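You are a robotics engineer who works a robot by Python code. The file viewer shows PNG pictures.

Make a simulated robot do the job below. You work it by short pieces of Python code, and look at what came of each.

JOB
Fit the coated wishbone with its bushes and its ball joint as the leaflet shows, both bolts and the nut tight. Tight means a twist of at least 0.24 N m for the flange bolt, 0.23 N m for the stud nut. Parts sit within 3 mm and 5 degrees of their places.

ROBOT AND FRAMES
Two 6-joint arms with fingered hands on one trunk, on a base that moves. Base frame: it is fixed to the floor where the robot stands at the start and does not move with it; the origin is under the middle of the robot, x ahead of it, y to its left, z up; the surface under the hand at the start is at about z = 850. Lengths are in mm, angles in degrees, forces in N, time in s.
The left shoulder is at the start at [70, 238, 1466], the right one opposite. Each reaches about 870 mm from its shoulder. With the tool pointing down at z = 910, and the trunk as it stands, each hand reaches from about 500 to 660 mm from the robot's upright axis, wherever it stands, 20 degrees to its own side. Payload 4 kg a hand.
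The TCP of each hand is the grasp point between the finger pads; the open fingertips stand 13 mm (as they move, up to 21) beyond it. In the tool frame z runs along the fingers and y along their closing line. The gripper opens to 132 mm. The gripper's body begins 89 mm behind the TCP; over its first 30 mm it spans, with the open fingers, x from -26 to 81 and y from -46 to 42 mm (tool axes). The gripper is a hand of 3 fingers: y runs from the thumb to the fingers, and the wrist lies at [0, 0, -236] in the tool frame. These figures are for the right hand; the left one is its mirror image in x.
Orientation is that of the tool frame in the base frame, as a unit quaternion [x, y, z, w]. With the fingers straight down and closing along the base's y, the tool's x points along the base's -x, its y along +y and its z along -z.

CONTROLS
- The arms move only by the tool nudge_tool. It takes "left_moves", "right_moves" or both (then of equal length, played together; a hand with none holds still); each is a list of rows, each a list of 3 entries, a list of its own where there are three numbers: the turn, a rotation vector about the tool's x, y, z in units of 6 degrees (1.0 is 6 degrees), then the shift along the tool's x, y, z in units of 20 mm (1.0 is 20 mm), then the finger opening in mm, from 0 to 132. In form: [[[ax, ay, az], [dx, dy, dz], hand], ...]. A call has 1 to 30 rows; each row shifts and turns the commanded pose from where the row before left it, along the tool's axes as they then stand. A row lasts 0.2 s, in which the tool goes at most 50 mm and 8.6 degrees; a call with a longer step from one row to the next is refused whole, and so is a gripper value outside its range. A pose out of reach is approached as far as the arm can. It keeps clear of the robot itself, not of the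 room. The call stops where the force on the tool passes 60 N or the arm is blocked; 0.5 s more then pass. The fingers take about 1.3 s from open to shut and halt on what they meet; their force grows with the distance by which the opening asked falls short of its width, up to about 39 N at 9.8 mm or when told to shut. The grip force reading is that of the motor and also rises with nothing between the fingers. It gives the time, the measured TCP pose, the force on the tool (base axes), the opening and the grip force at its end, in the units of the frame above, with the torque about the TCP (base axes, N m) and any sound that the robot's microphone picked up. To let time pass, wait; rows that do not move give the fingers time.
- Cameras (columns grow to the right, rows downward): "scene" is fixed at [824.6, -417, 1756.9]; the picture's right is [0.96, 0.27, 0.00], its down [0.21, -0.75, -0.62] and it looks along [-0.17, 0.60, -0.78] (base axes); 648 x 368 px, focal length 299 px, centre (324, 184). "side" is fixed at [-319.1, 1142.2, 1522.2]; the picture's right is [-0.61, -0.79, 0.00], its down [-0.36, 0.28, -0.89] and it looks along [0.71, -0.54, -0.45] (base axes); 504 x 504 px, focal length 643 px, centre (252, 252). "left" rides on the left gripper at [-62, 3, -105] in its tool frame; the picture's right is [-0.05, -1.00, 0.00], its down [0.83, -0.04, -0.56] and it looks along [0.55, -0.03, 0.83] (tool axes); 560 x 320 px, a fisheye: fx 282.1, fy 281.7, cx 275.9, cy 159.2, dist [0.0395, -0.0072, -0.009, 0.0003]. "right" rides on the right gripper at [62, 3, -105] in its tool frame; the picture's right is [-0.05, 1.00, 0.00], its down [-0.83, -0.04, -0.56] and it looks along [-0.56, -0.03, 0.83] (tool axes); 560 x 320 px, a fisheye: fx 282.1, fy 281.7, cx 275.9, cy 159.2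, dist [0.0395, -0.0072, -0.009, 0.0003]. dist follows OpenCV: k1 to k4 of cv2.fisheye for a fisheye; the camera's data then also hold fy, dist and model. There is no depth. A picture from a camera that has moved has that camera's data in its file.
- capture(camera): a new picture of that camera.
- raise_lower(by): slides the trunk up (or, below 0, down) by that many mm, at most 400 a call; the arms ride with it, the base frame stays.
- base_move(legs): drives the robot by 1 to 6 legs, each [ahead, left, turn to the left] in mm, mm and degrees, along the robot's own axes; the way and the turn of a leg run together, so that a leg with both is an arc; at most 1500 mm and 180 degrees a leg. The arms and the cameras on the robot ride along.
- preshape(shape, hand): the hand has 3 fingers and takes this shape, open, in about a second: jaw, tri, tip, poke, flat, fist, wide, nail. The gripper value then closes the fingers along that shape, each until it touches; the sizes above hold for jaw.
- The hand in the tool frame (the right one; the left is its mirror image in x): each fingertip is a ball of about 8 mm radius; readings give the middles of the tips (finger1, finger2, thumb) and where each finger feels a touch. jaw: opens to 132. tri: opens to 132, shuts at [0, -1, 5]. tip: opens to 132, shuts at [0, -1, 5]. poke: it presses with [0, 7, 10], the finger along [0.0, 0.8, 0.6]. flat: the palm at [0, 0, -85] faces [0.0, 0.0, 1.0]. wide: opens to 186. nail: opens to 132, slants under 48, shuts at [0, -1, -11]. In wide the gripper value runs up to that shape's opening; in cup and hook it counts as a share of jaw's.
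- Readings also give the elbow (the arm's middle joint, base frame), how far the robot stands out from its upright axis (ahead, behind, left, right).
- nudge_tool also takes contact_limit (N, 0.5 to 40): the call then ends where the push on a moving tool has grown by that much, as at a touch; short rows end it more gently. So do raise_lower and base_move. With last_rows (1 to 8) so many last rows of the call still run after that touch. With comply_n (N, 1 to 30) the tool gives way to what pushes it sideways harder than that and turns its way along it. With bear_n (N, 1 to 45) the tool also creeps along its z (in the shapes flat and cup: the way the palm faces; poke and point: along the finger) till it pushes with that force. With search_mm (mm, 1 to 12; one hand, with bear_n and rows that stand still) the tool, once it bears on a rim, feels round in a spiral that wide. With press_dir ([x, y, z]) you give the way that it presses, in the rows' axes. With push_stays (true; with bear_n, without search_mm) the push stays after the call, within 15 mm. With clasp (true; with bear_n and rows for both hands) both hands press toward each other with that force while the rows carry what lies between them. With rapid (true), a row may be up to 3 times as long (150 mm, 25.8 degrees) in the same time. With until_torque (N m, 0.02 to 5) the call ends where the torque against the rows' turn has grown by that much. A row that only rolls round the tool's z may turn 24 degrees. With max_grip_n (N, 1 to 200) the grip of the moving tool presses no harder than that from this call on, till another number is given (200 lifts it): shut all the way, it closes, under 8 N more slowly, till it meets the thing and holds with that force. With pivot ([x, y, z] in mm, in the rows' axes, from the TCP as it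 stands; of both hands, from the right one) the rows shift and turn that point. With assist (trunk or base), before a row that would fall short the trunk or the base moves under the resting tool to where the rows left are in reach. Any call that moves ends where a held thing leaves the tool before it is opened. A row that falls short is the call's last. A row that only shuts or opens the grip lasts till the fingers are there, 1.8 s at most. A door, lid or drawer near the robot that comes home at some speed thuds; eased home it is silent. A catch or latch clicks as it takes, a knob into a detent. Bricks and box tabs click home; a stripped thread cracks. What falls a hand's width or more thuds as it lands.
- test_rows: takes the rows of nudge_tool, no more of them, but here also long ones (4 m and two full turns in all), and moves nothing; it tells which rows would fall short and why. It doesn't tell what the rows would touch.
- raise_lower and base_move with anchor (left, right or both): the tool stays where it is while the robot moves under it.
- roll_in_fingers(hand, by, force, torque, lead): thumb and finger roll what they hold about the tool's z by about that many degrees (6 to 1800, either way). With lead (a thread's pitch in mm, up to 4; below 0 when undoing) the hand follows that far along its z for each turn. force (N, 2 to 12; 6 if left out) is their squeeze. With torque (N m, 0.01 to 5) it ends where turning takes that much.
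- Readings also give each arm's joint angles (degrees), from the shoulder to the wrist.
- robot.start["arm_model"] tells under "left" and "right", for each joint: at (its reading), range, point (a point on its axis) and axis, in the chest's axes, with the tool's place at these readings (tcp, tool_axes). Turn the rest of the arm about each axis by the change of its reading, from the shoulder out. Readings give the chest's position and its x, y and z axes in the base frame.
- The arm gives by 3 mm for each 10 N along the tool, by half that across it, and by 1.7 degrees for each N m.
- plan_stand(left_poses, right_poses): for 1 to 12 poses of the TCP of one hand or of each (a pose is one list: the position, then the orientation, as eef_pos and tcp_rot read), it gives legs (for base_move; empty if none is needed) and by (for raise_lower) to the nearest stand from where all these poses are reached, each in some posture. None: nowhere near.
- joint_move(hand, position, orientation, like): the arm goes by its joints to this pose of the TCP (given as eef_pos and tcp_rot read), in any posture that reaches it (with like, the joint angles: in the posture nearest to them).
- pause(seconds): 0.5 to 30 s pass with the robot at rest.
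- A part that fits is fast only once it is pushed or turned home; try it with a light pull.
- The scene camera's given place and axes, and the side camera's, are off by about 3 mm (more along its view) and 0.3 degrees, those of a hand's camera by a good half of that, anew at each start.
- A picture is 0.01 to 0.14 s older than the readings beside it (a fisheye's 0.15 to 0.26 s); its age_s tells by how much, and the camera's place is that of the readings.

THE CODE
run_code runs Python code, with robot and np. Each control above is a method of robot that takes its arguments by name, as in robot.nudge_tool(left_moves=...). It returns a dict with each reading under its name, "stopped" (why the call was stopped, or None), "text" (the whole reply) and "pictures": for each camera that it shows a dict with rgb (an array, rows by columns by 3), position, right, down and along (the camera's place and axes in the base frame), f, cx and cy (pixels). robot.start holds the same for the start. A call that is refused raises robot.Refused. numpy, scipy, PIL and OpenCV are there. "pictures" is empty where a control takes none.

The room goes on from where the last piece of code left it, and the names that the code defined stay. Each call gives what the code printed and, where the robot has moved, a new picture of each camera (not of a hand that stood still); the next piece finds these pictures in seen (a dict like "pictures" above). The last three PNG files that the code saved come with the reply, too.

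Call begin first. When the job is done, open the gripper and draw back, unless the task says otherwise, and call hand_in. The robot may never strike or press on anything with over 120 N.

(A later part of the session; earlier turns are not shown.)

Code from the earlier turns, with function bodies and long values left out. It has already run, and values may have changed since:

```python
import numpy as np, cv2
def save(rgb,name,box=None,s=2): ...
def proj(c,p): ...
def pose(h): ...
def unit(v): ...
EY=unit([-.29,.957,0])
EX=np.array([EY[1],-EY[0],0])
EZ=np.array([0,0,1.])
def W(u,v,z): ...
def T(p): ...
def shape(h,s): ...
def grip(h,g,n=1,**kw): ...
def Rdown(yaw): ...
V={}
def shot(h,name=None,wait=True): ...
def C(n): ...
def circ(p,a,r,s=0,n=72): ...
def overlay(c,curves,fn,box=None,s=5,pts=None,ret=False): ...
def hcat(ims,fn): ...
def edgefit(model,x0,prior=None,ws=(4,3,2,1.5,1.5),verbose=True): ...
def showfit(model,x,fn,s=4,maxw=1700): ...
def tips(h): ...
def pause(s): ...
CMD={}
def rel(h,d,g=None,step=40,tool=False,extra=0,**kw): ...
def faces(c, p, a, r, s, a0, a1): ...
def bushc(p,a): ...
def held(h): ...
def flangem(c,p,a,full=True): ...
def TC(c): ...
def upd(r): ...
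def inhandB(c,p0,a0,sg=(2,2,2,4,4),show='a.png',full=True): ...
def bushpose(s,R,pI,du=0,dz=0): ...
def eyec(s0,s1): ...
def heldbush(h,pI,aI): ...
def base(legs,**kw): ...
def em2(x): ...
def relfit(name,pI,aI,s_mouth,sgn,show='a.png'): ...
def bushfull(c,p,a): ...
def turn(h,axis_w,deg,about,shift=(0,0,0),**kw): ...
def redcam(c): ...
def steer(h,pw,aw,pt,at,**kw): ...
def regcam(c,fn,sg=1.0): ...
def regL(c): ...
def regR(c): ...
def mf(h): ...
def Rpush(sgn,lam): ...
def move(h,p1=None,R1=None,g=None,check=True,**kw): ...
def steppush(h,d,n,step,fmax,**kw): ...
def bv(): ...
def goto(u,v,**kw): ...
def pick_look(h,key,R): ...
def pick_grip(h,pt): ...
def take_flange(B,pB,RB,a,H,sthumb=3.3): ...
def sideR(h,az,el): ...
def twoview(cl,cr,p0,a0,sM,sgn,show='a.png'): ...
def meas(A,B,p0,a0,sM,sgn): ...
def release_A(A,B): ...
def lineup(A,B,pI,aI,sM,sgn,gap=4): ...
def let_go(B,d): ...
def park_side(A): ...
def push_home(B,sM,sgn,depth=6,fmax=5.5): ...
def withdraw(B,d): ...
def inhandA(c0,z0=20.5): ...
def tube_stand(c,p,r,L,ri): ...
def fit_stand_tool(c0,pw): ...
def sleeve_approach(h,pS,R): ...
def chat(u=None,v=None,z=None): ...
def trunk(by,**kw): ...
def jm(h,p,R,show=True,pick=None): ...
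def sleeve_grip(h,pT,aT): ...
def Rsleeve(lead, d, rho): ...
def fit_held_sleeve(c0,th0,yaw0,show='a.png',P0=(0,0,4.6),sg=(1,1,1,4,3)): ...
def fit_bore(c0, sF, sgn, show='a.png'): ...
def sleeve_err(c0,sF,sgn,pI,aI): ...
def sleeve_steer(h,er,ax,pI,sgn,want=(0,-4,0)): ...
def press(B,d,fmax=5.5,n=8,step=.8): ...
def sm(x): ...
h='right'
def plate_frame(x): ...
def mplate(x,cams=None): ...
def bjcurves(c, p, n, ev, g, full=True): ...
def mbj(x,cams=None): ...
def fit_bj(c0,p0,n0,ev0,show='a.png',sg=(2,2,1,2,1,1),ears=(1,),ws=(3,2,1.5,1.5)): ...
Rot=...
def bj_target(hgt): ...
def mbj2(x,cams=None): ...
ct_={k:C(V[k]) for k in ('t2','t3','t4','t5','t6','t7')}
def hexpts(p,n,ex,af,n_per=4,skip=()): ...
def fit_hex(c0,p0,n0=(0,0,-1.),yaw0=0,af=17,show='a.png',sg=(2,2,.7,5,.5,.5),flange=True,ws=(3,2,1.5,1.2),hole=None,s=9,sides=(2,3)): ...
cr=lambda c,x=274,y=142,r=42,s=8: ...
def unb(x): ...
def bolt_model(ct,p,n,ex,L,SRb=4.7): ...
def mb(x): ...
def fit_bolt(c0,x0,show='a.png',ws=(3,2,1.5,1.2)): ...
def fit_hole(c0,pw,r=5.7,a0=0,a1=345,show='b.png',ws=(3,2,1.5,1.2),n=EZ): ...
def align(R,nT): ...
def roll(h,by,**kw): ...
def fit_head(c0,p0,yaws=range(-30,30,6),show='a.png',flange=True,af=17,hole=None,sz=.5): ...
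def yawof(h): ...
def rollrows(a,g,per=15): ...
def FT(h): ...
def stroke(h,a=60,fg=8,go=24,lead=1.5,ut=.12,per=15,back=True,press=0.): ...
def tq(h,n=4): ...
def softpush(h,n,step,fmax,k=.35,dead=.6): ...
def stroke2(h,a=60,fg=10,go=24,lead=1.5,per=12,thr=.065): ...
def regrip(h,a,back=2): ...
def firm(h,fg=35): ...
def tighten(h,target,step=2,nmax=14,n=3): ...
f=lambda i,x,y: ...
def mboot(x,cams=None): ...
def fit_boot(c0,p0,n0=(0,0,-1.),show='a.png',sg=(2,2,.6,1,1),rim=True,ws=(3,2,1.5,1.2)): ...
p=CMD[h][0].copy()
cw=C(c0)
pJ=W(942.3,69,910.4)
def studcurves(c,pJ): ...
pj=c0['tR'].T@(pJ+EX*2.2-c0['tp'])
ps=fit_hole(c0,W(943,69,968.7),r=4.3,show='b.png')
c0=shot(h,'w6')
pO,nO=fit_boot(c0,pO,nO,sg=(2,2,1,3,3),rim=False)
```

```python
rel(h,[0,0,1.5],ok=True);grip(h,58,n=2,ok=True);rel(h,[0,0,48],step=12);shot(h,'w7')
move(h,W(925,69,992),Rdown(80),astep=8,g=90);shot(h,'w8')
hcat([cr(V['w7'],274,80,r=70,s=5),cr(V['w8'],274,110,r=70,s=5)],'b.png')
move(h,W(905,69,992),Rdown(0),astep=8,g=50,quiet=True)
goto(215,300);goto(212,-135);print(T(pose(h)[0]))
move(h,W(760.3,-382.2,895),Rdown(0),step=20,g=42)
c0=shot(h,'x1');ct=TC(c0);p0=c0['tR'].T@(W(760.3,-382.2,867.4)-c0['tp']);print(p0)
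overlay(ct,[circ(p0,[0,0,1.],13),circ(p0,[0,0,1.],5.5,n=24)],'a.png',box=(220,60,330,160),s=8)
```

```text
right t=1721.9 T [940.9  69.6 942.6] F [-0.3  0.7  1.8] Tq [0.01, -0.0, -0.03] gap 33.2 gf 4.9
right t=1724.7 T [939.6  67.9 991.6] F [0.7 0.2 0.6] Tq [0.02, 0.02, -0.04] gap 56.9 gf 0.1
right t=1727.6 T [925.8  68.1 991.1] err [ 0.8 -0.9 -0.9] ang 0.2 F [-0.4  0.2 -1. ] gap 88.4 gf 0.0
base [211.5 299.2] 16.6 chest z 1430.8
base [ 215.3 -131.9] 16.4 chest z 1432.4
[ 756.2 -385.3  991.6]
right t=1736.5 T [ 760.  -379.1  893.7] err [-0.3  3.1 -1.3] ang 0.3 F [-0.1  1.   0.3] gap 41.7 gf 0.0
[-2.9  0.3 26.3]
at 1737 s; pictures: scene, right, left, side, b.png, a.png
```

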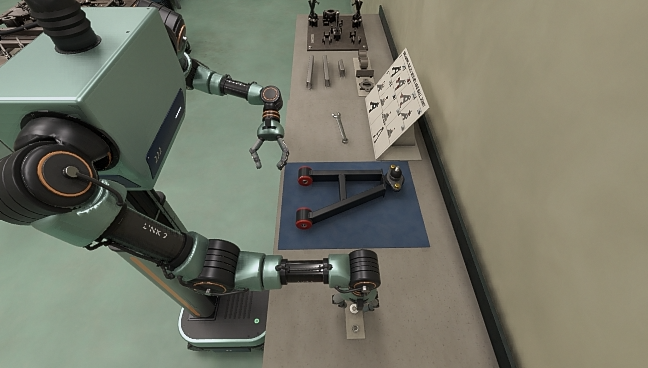

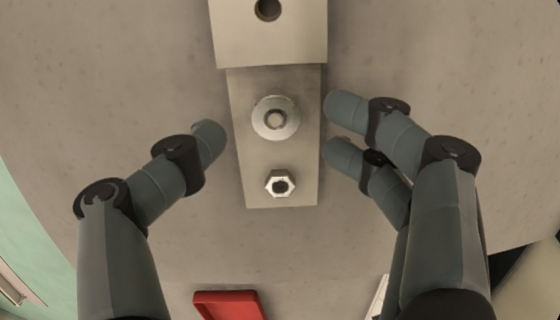

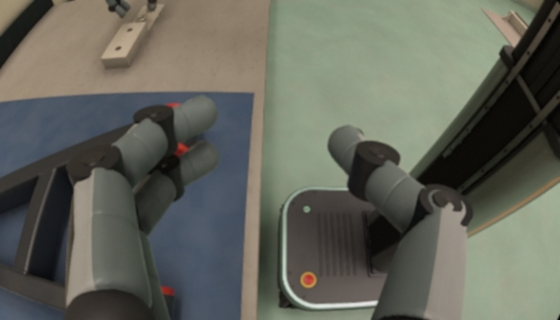

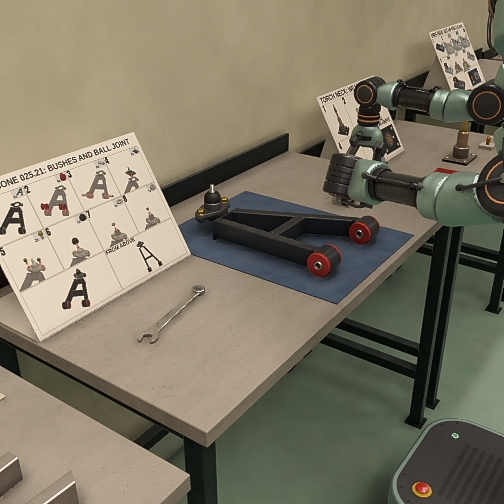

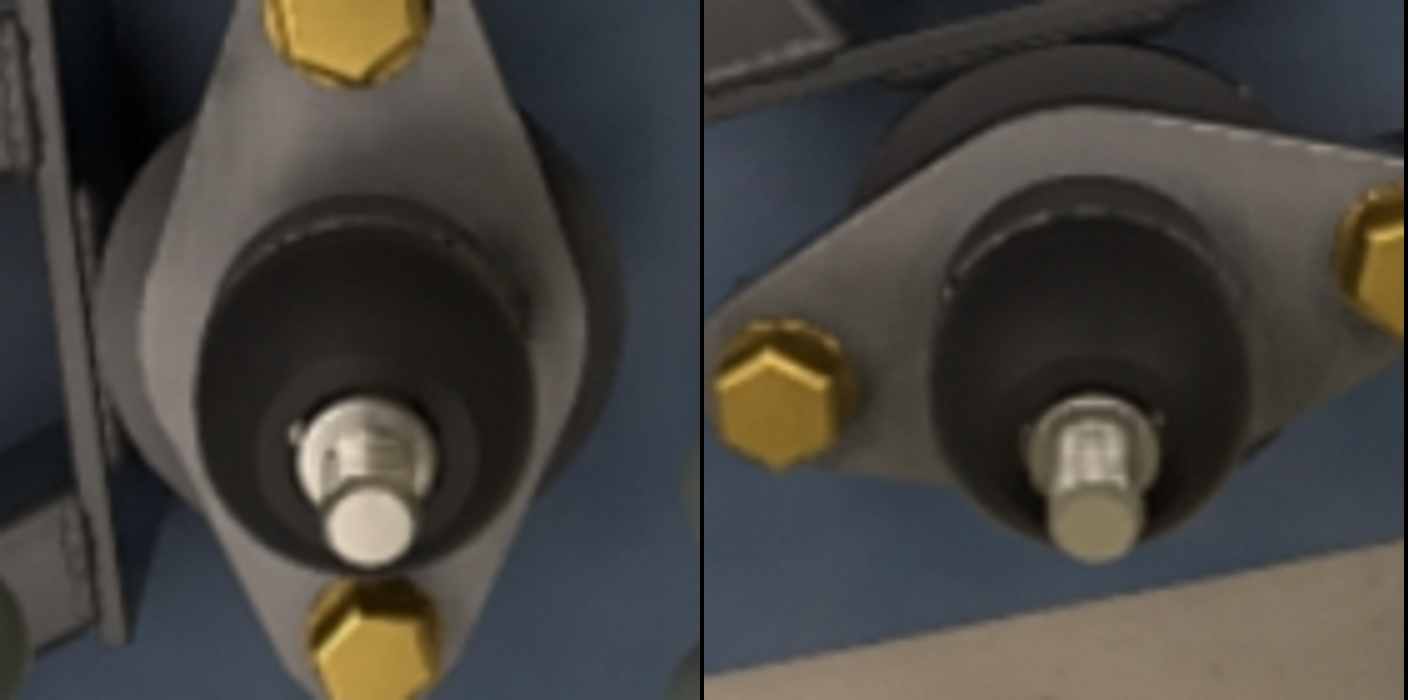

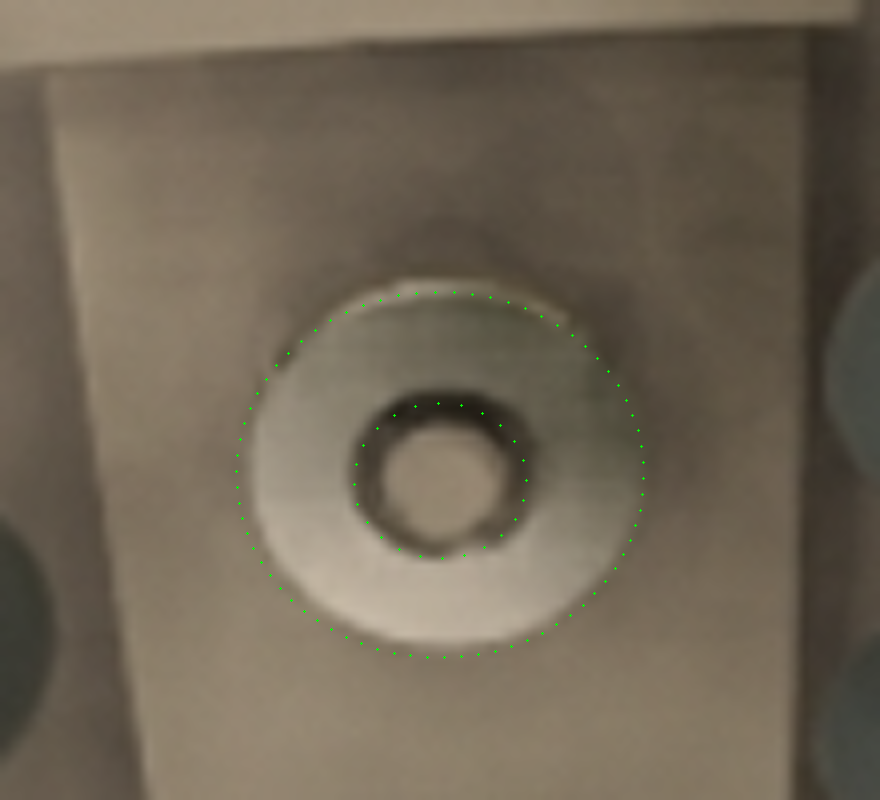

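```python
cws=[ct_[k] for k in ('t2','t3','t4','t7')]+[C(V['x1'])]
def mw(x,cams=None):
    p=W(*x[:3]);return [k for c in (cams or cws) for k in (faces(c,p,EZ,x[3],0,-80,80),faces(c,p,EZ,x[4],0,70,290))]
XW=edgefit(mw,[760.4,-382,867.4,12.5,6.],ws=(2.5,2,1.5,1.2));showfit(mw,XW,'b.png',s=6)
def fit_washer(c0,p0,n0=(0,0,-1.),show='a.png',sg=(2,2,.4,.5,.5),ws=(3,2,1.5,1.2),outer=(-60,60),inner=(60,300)):
    ct=TC(c0)
    def un(x): return np.array(p0)+x[:3],Rot.from_rotvec(np.radians([x[3],x[4],0])).as_matrix()@np.array(n0)
    def m(x):
        p,n=un(x);return [faces(ct,p,n,XW[4],0,*inner),faces(ct,p,n,XW[3],0,*outer)]
    x=edgefit(m,np.zeros(5),prior=lambda x:x/np.array(sg),ws=ws);p,n=un(x)
    if show:
        q=proj(ct,p[None])[0];overlay(ct,[k for c,k in m(x)],show,box=(int(q[0])-55,max(0,int(q[1])-45),int(q[0])+55,int(q[1])+45),s=8)
    print('top',p,'n',n*57.3);return p,n
pW,nW=fit_washer(c0,[-2.4,.4,T(CMD[h][0])[2]-XW[2]],show=None);print(T(CMD[h][0]))
rel(h,[pW[0],pW[1]-1.2,12],tool=True,step=6);rel(h,[0,0,XW[2]-1.2+4.7-T(CMD[h][0])[2]],step=4,extra=1,contact_limit=2,ok=True);print(T(CMD[h][0]))
c0=shot(h,'x2');pW,nW=fit_washer(c0,[0,1.2,3.5]);tips(h)
```

```text
fit [760.23, -382.07, 868.12, 12.39, 6.09] rms 0.52 n 308
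fit [-0.17, 0.22, 0.1, 0.01, 0.06] rms 0.27 n 65
top [-2.6  0.6 26.3] n [ -0.1   0.  -57.3]
[ 760.2 -380.7  894.3]
right t=1737.9 T [ 759.5 -381.1  882.8] F [-0.5 -0.   0.7] Tq [-0.01, -0.01, 0.0] gap 41.7 gf 0.1
right t=1739.2 T [ 760.  -382.   873.7] F [-0.4 -0.9  0.4] Tq [-0.0, -0.01, -0.03] gap 41.7 gf 0.1
[ 759.7 -382.4  872.1]
fit [1.25, -0.5, 0.2, 0.01, 0.03] rms 0.31 n 65
top [1.2 0.7 3.7] n [ -0.    0.  -57.3]
   tips [[12.4, 29.3, 6.3], [-12.1, 28.7, 6.4], [-0.8, -29.6, 4.2]] touch None gap 41.7 gf 0.1
at 1740 s; pictures: scene, right, side, a.png
```

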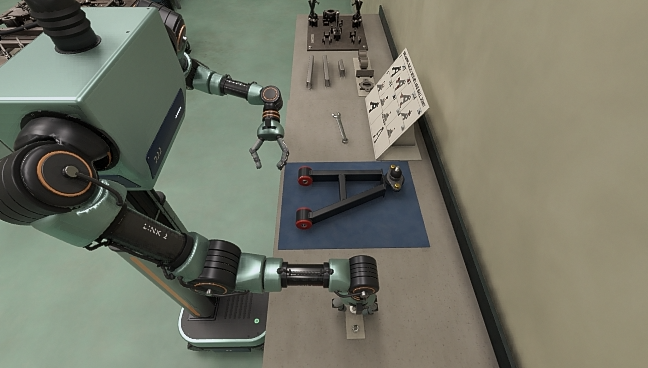

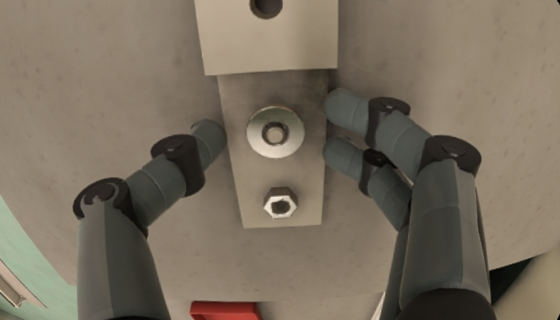

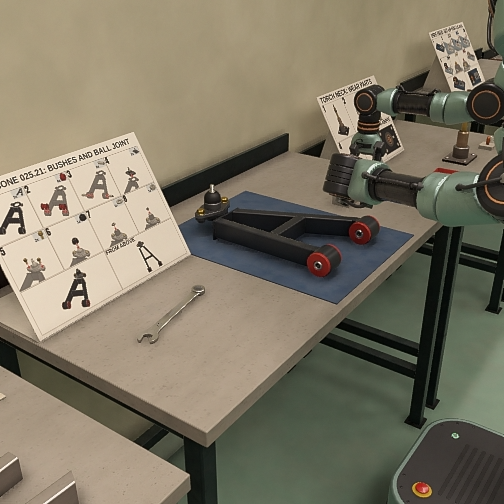

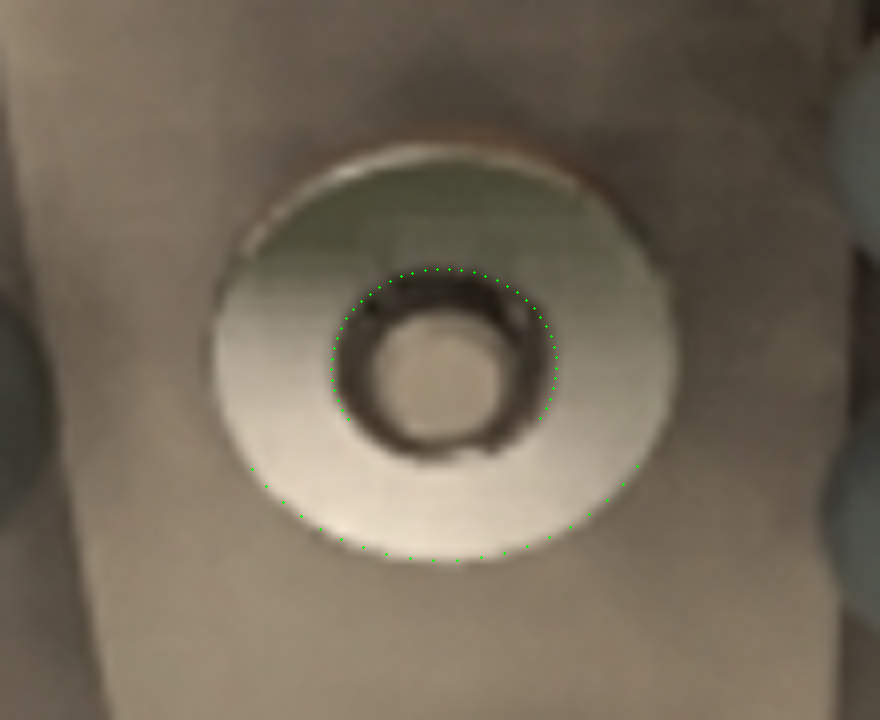

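```python
rel(h,[.9,-.3,.5],tool=True,g=32,extra=2);grip(h,0,max_grip_n=4,n=3);tips(h);print(FT(h)[0])
rel(h,[0,0,1.5],step=1.5);tips(h)
c0=shot(h);pW,nW=fit_washer(c0,[0,1.2,3.5],sg=(2,2,.6,4,4),show=None,outer=(-40,40))
pause(3);rel(h,[0,0,6],step=3);tips(h)
c0=shot(h,'x3');pW,nW=fit_washer(c0,pW,nW,sg=(2,2,.6,4,4),outer=(-40,40))
```

```text
right t=1740.7 T [ 759.5 -380.3  873. ] F [-0.5  0.6  0.7] Tq [-0.04, -0.01, -0.02] gap 30.6 gf 0.0
   tips [[12.3, 16.9, 6.0], [-11.5, 17.4, 5.8], [0.6, -17.9, 3.6]] touch [[7.6, 10.9, 6.4], [-8.1, 12.2, 5.4], [-0.6, -10.8, 3.3]] gap 15.9 gf 4.0
[ 0.1 -0.  -0.2]
right t=1742.6 T [ 760.5 -381.2  873.6] F [ 0.4 -0.4 -0.5] Tq [-0.02, -0.01, 0.0] gap 15.9 gf 4.5
   tips [[11.9, 16.6, 6.0], [-11.5, 17.4, 5.8], [0.6, -17.9, 3.6]] touch [[8.5, 11.4, 5.5], [-7.4, 12.1, 5.2], [0.2, -11.1, 3.8]] gap 15.9 gf 4.5
fit [-0.16, 0.57, 0.33, 1.18, -0.7] rms 0.39 n 58
top [-0.2  1.8  3.8] n [  0.7   1.2 -57.3]
right t=1746.8 T [ 758.5 -381.6  879.2] F [-1.  -0.4 -0.2] Tq [-0.01, -0.01, -0.01] gap 15.9 gf 3.6
   tips [[11.9, 16.6, 6.0], [-11.5, 17.4, 5.8], [0.6, -17.9, 3.6]] touch [[7.6, 11.4, 5.4], [-8.1, 12.4, 4.6], [0.5, -11.2, 4.0]] gap 15.9 gf 3.6
fit [-0.33, -0.1, 0.37, -1.24, 0.39] rms 0.44 n 58
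top [-0.5  1.7  4.2] n [  0.3  -0.1 -57.3]
at 1747 s; pictures: scene, right, side, a.png
```

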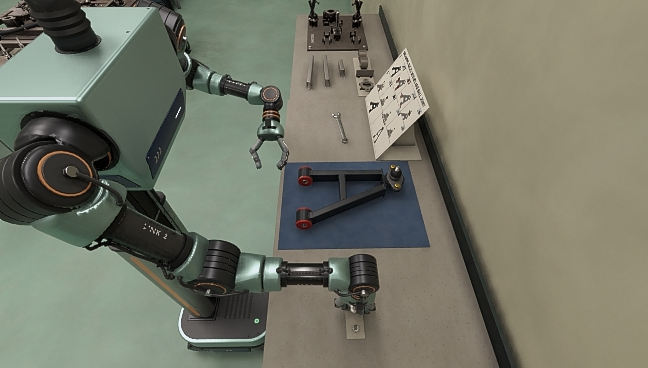

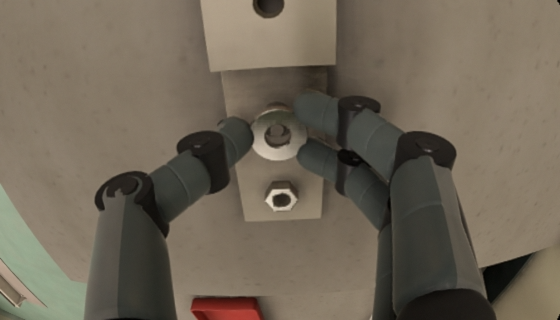

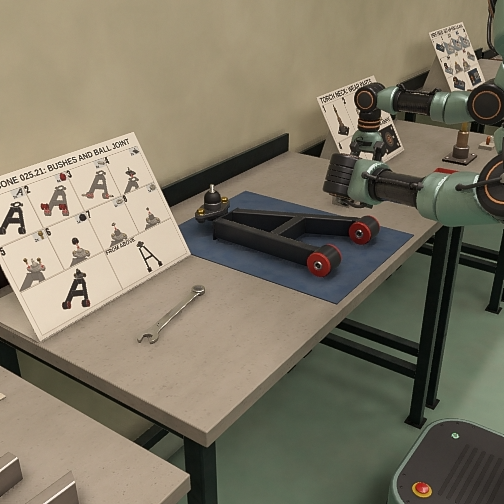

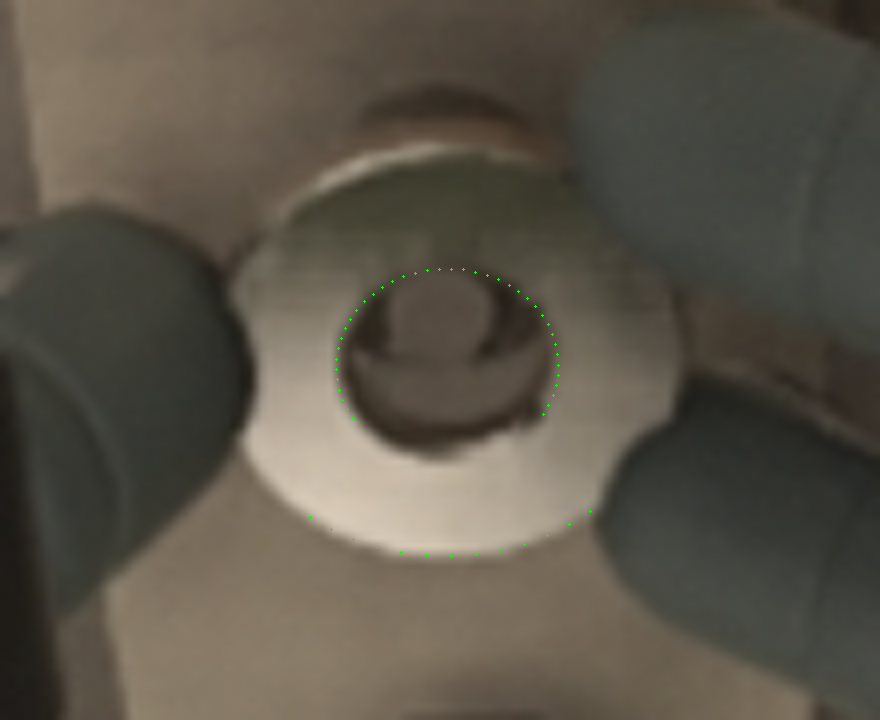

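```python
move(h,W(765,-375,945),Rdown(0),step=10);held(h)
goto(212,305);held(h);print(T(pose(h)[0]))
p=CMD[h][0].copy();p[2]=992;move(h,p,step=12)
goto(360,312);held(h);print(T(pose(h)[0]))
move(h,W(940.5,69.2,988),Rdown(0),step=10)
c0=shot(h,'x4');pW,nW=fit_washer(c0,pW,nW,sg=(2,2,.4,3,3),outer=(-40,40))
```

```text
right t=1749.1 T [ 765.4 -373.8  946.1] err [0.4 1.2 1.1] ang 0.4 F [ 0.1  0.5 -0.9] gap 15.9 gf 3.9
    right gap 15.9 touch [[7.6, 11.2, 5.5], [-8.7, 12.2, 4.8], [0.0, -11.0, 5.3]]
base [209.3 311.1] 17.1 chest z 1430.4
    right gap 15.9 touch [[7.8, 10.6, 6.1], [-8.1, 11.6, 4.9], [-0.3, -10.8, 3.9]]
[760.5  73.7 945.2]
right t=1752.8 T [759.9  71.6 993.4] err [-0.5 -2.1  1.4] ang 0.2 F [-0.2 -1.   0. ] gap 15.9 gf 3.8
base [360.6 310.3] 16.6 chest z 1431.2
    right gap 15.9 touch [[8.3, 11.3, 6.0], [-7.8, 11.9, 4.6], [0.1, -10.9, 4.4]]
[912.7  69.  991.2]
right t=1755.8 T [939.4  70.1 989.4] err [-1.1  0.9  1.4] ang 0.4 F [-0.1  0.6 -0.5] gap 15.9 gf 4.2
fit [0.05, 0.08, 0.02, 0.48, -0.86] rms 0.27 n 58
top [-0.4  1.7  4.2] n [  1.2   0.4 -57.3]
at 1756 s; pictures: scene, right, left, side, a.png
```

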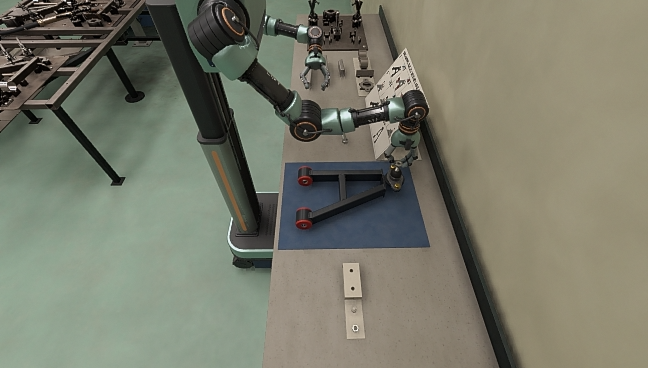

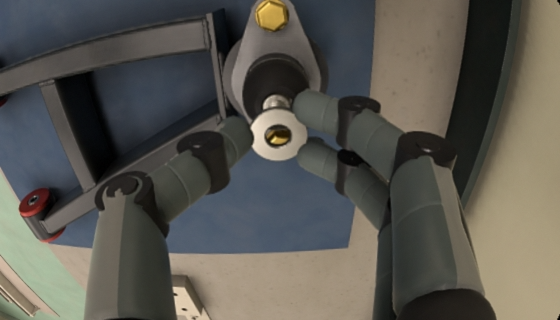

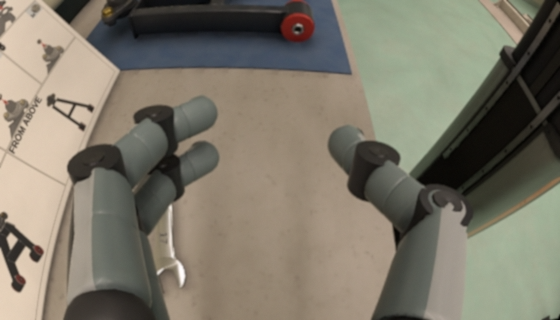

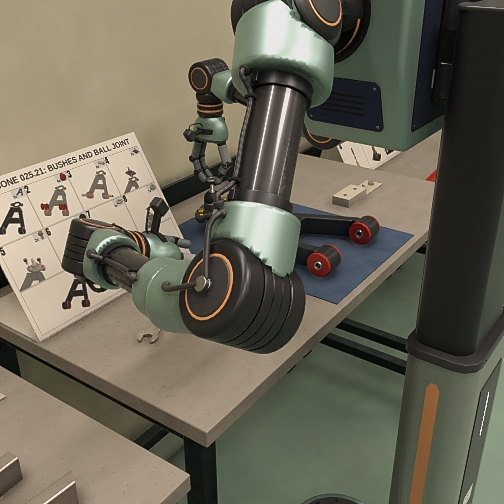

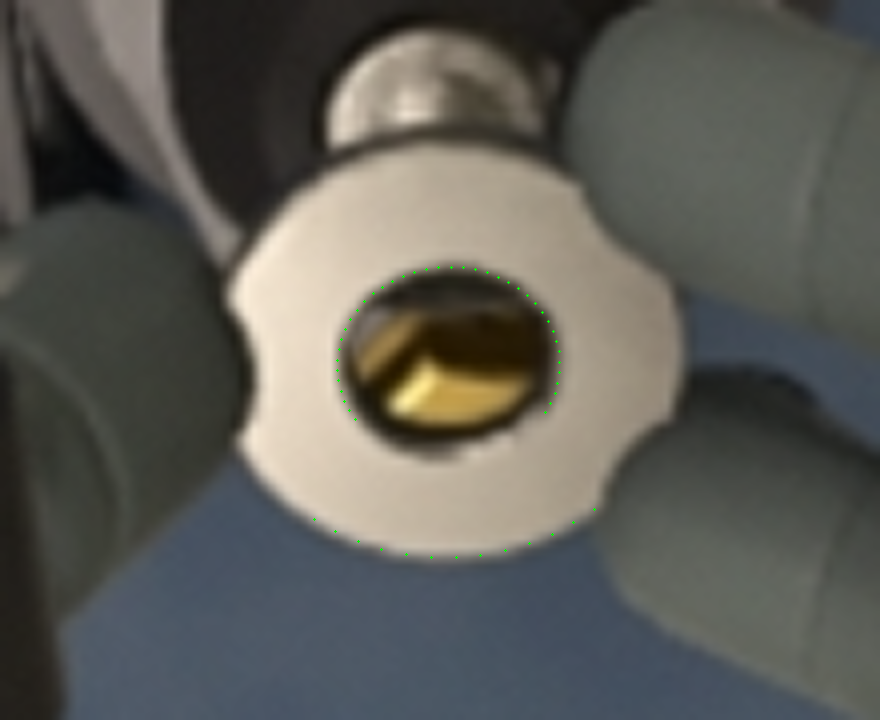

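```python
ps=fit_hole(c0,W(942,69.2,951.3),r=7.4,a0=105,a1=255,show=None);print(ps,ps-pW)
rel(h,[ps[0]-pW[0],ps[1]-pW[1],10],tool=True,step=5,contact_limit=1.5,ok=True)
c0=shot(h,'x5');pW,nW=fit_washer(c0,pW,nW,sg=(2,2,.3,2,2),outer=(-40,40),show=None)
zs=T(CMD[h][0])[2]-968.7;ct=TC(c0)
overlay(ct,[circ([pW[0],pW[1],zs],[0,0,1.],4.3,n=30),circ(pW,nW,XW[4],n=30)],'a.png',box=(250,105,310,165),s=14);print(zs)
```

```text
fit [-0.31, 1.32] rms 0.27 n 27
[-1.1  1.1 38.1] [-0.7 -0.7 33.9]
right t=1757.2 T [938.7  69.  979.7] F [-0.3 -0.3 -0.3] Tq [0.01, 0.03, 0.0] gap 15.9 gf 3.6
fit [-0.31, 0.01, 0.06, -0.12, 0.66] rms 0.40 n 58
top [-0.7  1.7  4.3] n [  0.5   0.3 -57.3]
10.33231950714628
at 1758 s; pictures: scene, right, side, a.png
```

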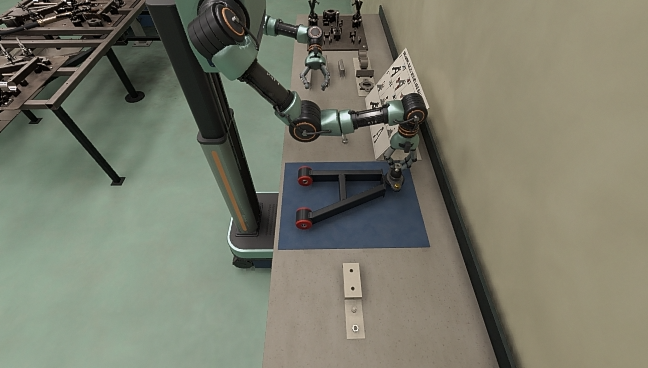

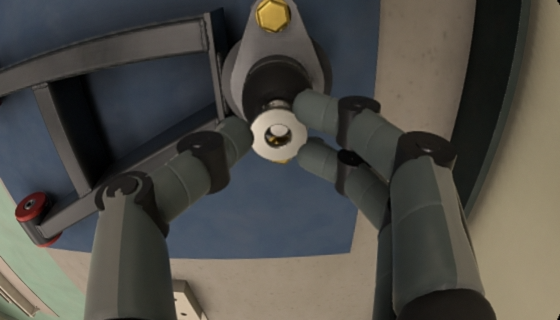

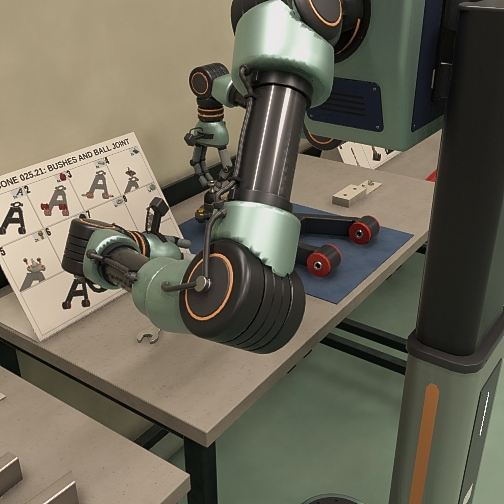

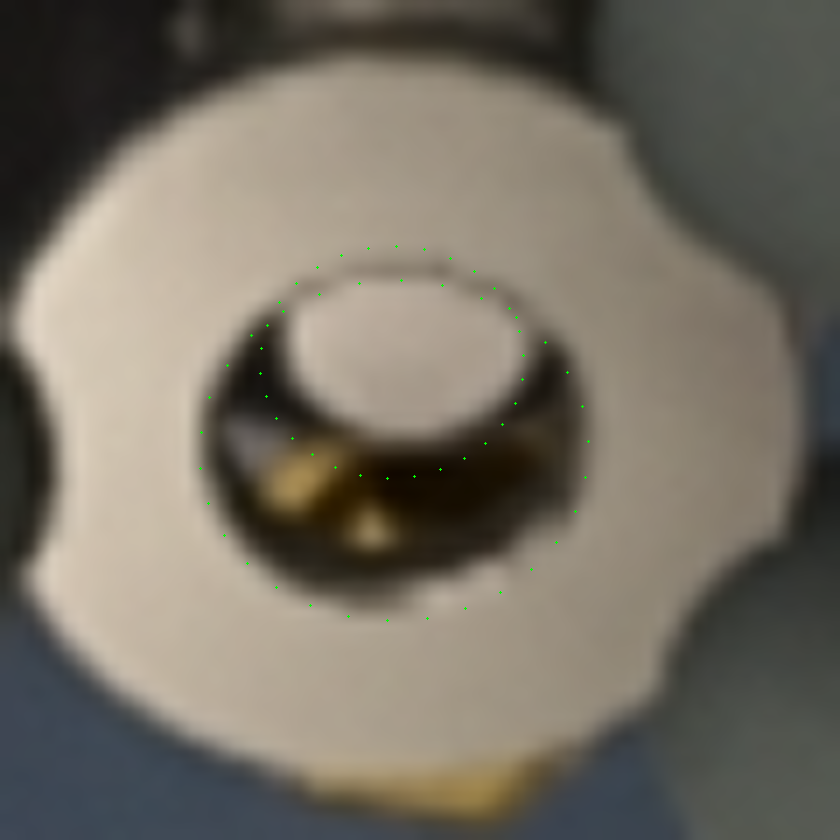

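```python
rel(h,[.7,.45,0],tool=True)
softpush(h,9,1,.9)
c0=shot(h,'x6');pW,nW=fit_washer(c0,pW,nW,sg=(2,2,.3,4,4),outer=(-40,40));tips(h)
```

```text
right t=1758.2 T [939.6  70.2 979.5] F [ 0.3 -1.   0.4] Tq [0.0, 0.01, 0.04] gap 15.9 gf 3.5
  [939.3  71.1 977.8] [-0.3  0.  -0.2] 15.9  
  [940.5  69.9 976.8] [ 0.1  0.  -0.4] 15.9  
  [938.5  70.6 976.2] [ 0.1  0.4 -0. ] 15.9  
  [939.9  70.8 975.9] [ 0.3 -0.1  0.2] 15.9  
  [939.9  71.3 973.5] [ 0.2 -0.3  0.1] 15.9  
  [939.7  71.2 973.5] [-0.  -0.  -0.2] 15.9  
  [939.3  70.3 971.3] [-0.2 -0.  -0.2] 15.9  
  [937.8  68.8 972.1] [ 0.1 -0.3 -0.4] 15.9  
  [940.6  69.8 969.6] [-0.1 -0.2 -0.5] 15.9  
fit [0.4, 0.12, 0.03, 1.27, -1.55] rms 0.23 n 57
top [-0.3  1.9  4.3] n [  2.1   1.6 -57.2]
   tips [[11.9, 16.6, 6.0], [-11.5, 17.4, 5.8], [0.6, -17.9, 3.6]] touch [[8.5, 10.9, 6.1], [-7.9, 11.8, 4.6], [0.8, -11.2, 5.3]] gap 15.9 gf 4.1
at 1767 s; pictures: scene, right, side, a.png
```

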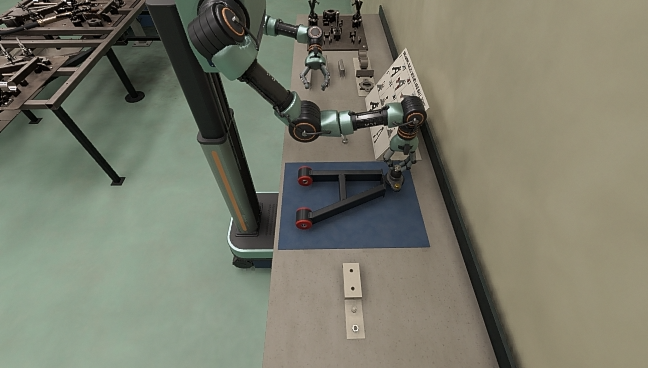

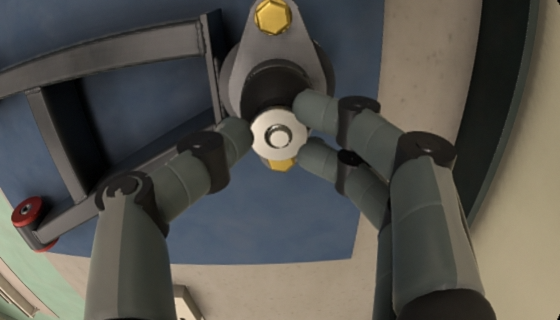

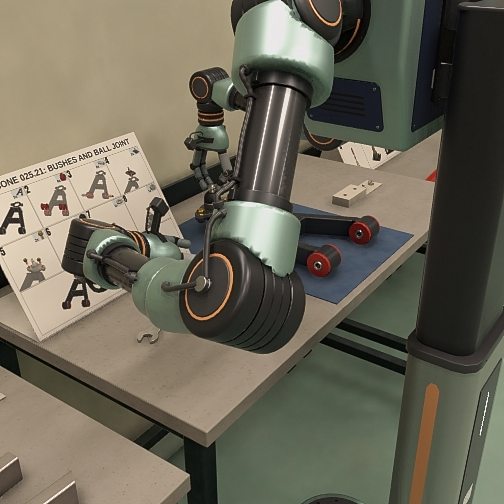

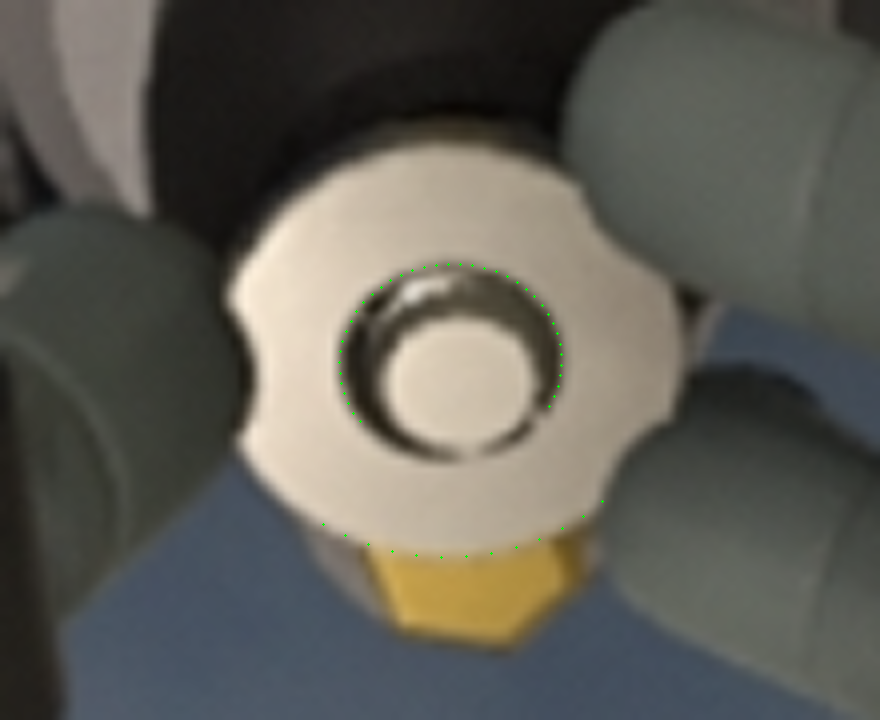

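```python
rel(h,[0,.4,0],tool=True)
softpush(h,16,1,2.5);tips(h)
c0=shot(h,'x7');save(c0['rgb'],'a.png',box=(220,80,340,190),s=7)
```

```text
right t=1767.3 T [940.6  70.  969.6] F [ 0.1 -0.2 -0.5] Tq [-0.0, -0.01, -0.02] gap 15.9 gf 4.2
  [940.6  69.8 969.2] [ 0.2 -0.1 -0.2] 15.9  
  [940.2  69.7 967.5] [-0.  -0.1 -0.1] 15.9  
  [939.8  70.6 967.5] [ 0.3 -0.2  0.1] 15.9  
  [939.4  69.4 966.3] [-0.2  0.1 -0.3] 15.9  
  [940.1  69.3 966.2] [-0.2 -0.1 -0.4] 15.9  
  [940.9  70.8 964.4] [-0.4  0.3 -0.4] 15.9  
  [940.6  69.  963.9] [-0.1 -0.2 -0.1] 15.9  
  [939.3  69.7 962.2] [ 0.1  0.4 -0.3] 16.3  
  [940.7  69.2 961.8] [ 0.7 -0.1  0.9] 16.3  
  [940.6  69.6 961. ] [0.7 0.3 1.6] 16.3  
  [941.3  70.  960.7] [0.9 0.8 1.7] 16.4  
  [941.4  70.1 960.4] [ 0.5 -0.2  3.5] 16.3  
   tips [[11.6, 16.4, 4.9], [-11.8, 17.4, 5.6], [0.6, -17.9, 3.6]] touch [[7.7, 11.4, 9.3], [-7.6, 13.0, 7.9], [-0.2, -11.2, 4.4]] gap 16.3 gf 3.8
at 1779 s; pictures: scene, right, side, a.png
```

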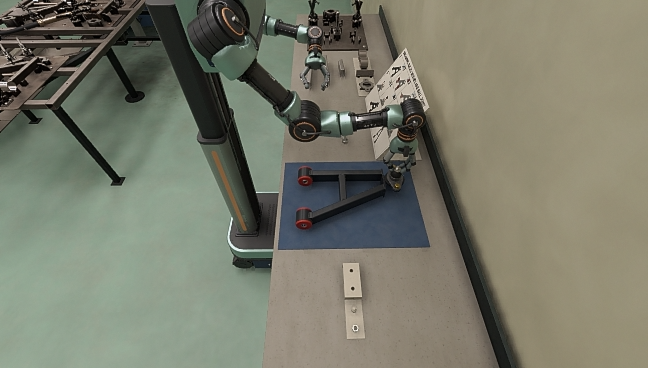

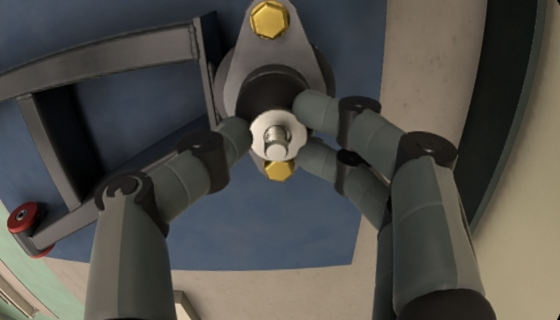

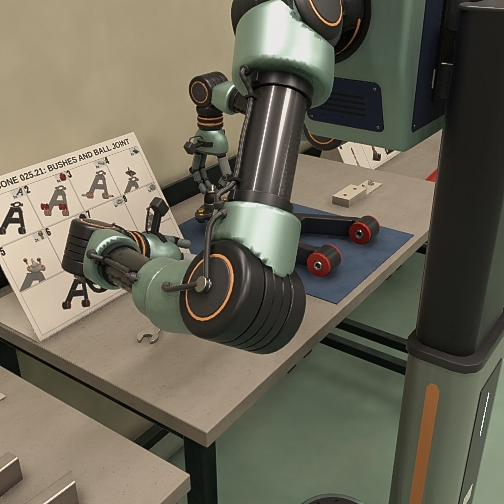

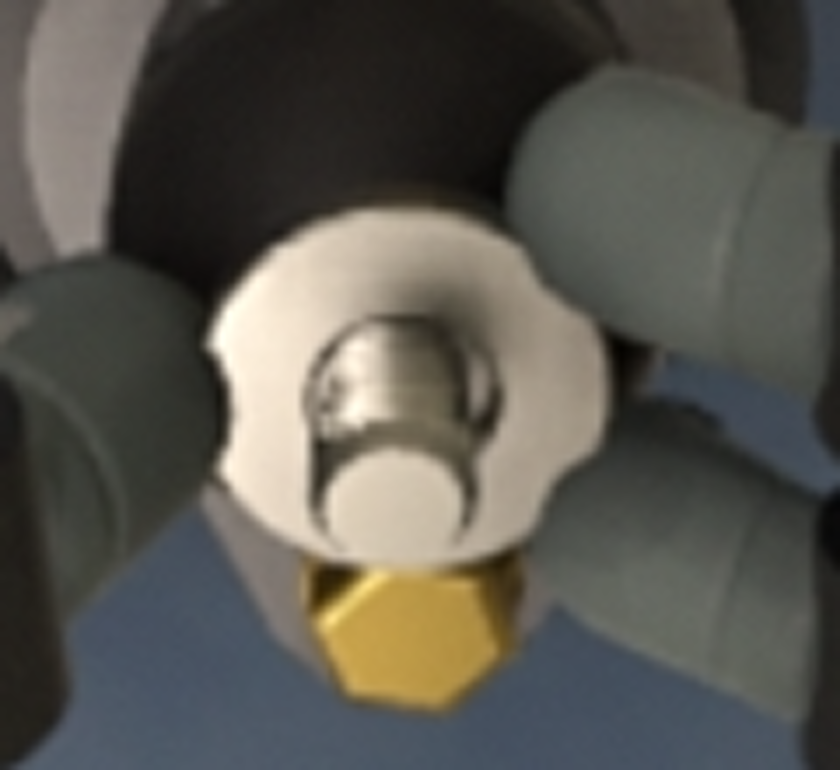

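```python
rel(h,[0,-.6,-1.2],tool=True,extra=1,ok=True);grip(h,24,n=2,ok=True);tips(h);grip(h,44,ok=True)
rel(h,[0,0,30],step=10,ok=True);shot(h,'x8')
move(h,W(915,69,992),Rdown(80),astep=8,g=90);shot(h,'x9')
hcat([cr(V['x8'],274,100,r=50,s=7),cr(V['x9'],274,135,r=50,s=7)],'b.png')
cws=[C(V[k]) for k in ('x8','x9')]
def mw2(x):
    p=W(*x[:3]);n=unit(EZ+np.radians(x[3])*EX+np.radians(x[4])*EY);return [k for c in cws for k in (faces(c,p,n,XW[3],0,45,110),faces(c,p,n,XW[3],0,250,315),faces(c,p,n,XW[3],0,120,240))]
x=edgefit(mw2,[941.8,69.8,954,0,0],prior=lambda x:x[3:]/5,ws=(3,2,1.5,1.2));showfit(mw2,x,'a.png',s=8)
```

```text
right t=1779.2 T [941.1  70.1 960.6] F [ 1.8 -0.2  1.8] Tq [-0.05, -0.04, 0.0] gap 15.9 gf 4.5
   tips [[12.2, 20.2, 5.5], [-12.0, 20.0, 6.2], [-0.2, -20.8, 5.4]] touch None gap 22.0 gf 0.2
right t=1782.5 T [941.2  70.7 990. ] F [0.8 0.3 0.5] Tq [-0.01, 0.02, 0.02] gap 43.1 gf 0.0
right t=1785.6 T [914.3  68.9 992.4] err [-0.7 -0.1  0.4] ang 0.1 F [-1.2  0.5  0.4] gap 88.0 gf 0.0
fit [941.6, 70.01, 955.76, 1.91, -1.81] rms 0.58 n 62
at 1786 s; pictures: scene, right, side, b.png, a.png
```

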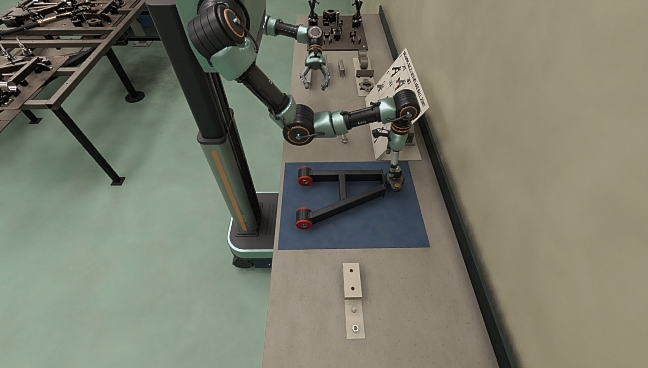

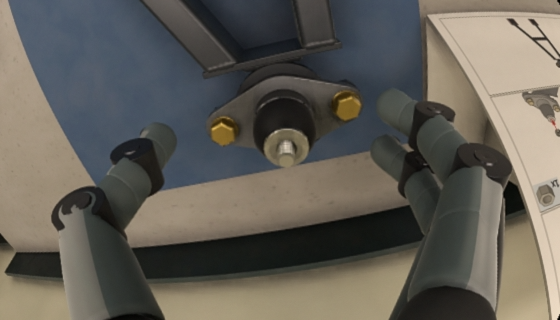

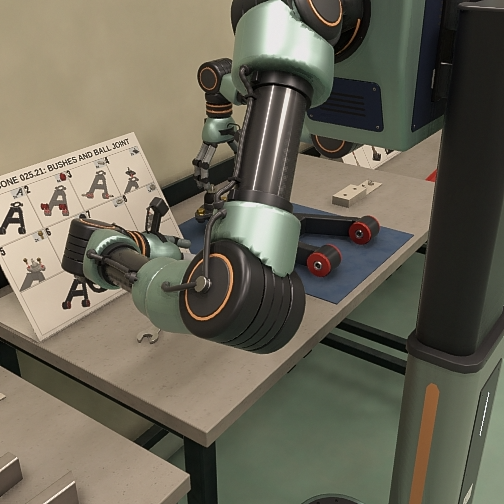

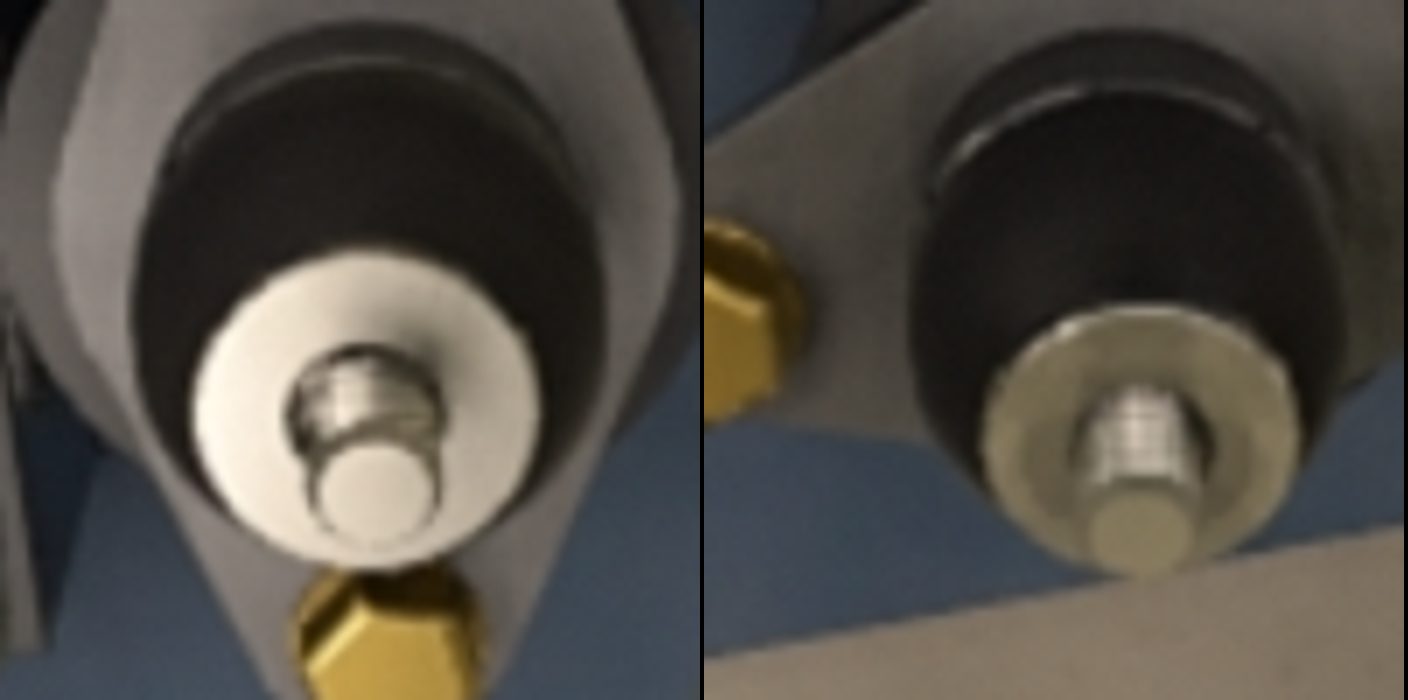

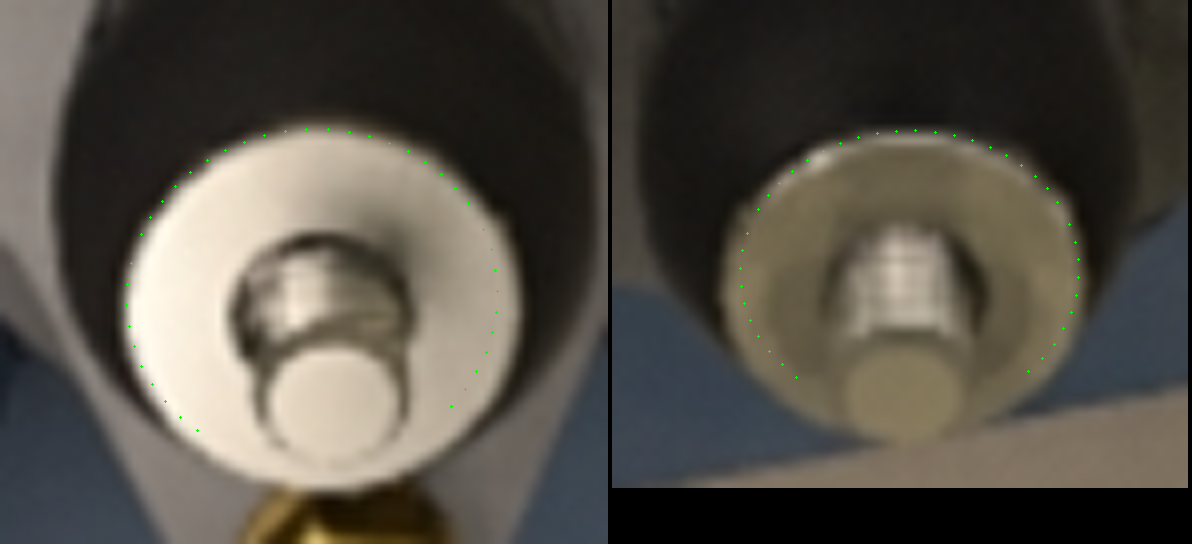

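```python
move(h,W(900,69,992),Rdown(30),astep=8,g=50,quiet=True)
goto(215,300);goto(212,-175);print(T(pose(h)[0]))
move(h,W(760.3,-432.3,915),Rdown(30),step=25);shape(h,'nail');grip(h,29,n=2)
move(h,W(760.3,-432.3,868),Rdown(30),step=12)
c0=shot(h,'y1');ct=TC(c0);p0=c0['tR'].T@(W(760.3,-432.3,861.8)-c0['tp']);print(p0,T(CMD[h][0]))
overlay(ct,hexpts(p0,np.array([0,0,-1.]),np.array([1.,0,0]),17)+[circ(p0,[0,0,1.],5.5,n=24)],'a.png',box=(230,85,320,165),s=11)
```

```text
base [215.1 301.2] 17.1 chest z 1430.9
base [ 211.5 -172.4] 16.8 chest z 1430.3
[ 748.6 -411.4  991.1]
right t=1794.2 T [ 761.2 -430.7  914.7] err [ 0.9  1.6 -0.3] ang 0.3 F [ 0.7 -0.4 -0.7] gap 49.5 gf 0.1
right t=1798.7 T [ 761.1 -431.3  868.4] err [0.8 1.  0.4] ang 0.1 F [-0.5  0.4  0.5] gap 29.6 gf 0.1
[-0.5 -1.3  6.6] [ 760.5 -432.   868.1]
at 1799 s; pictures: scene, right, left, side, a.png
```

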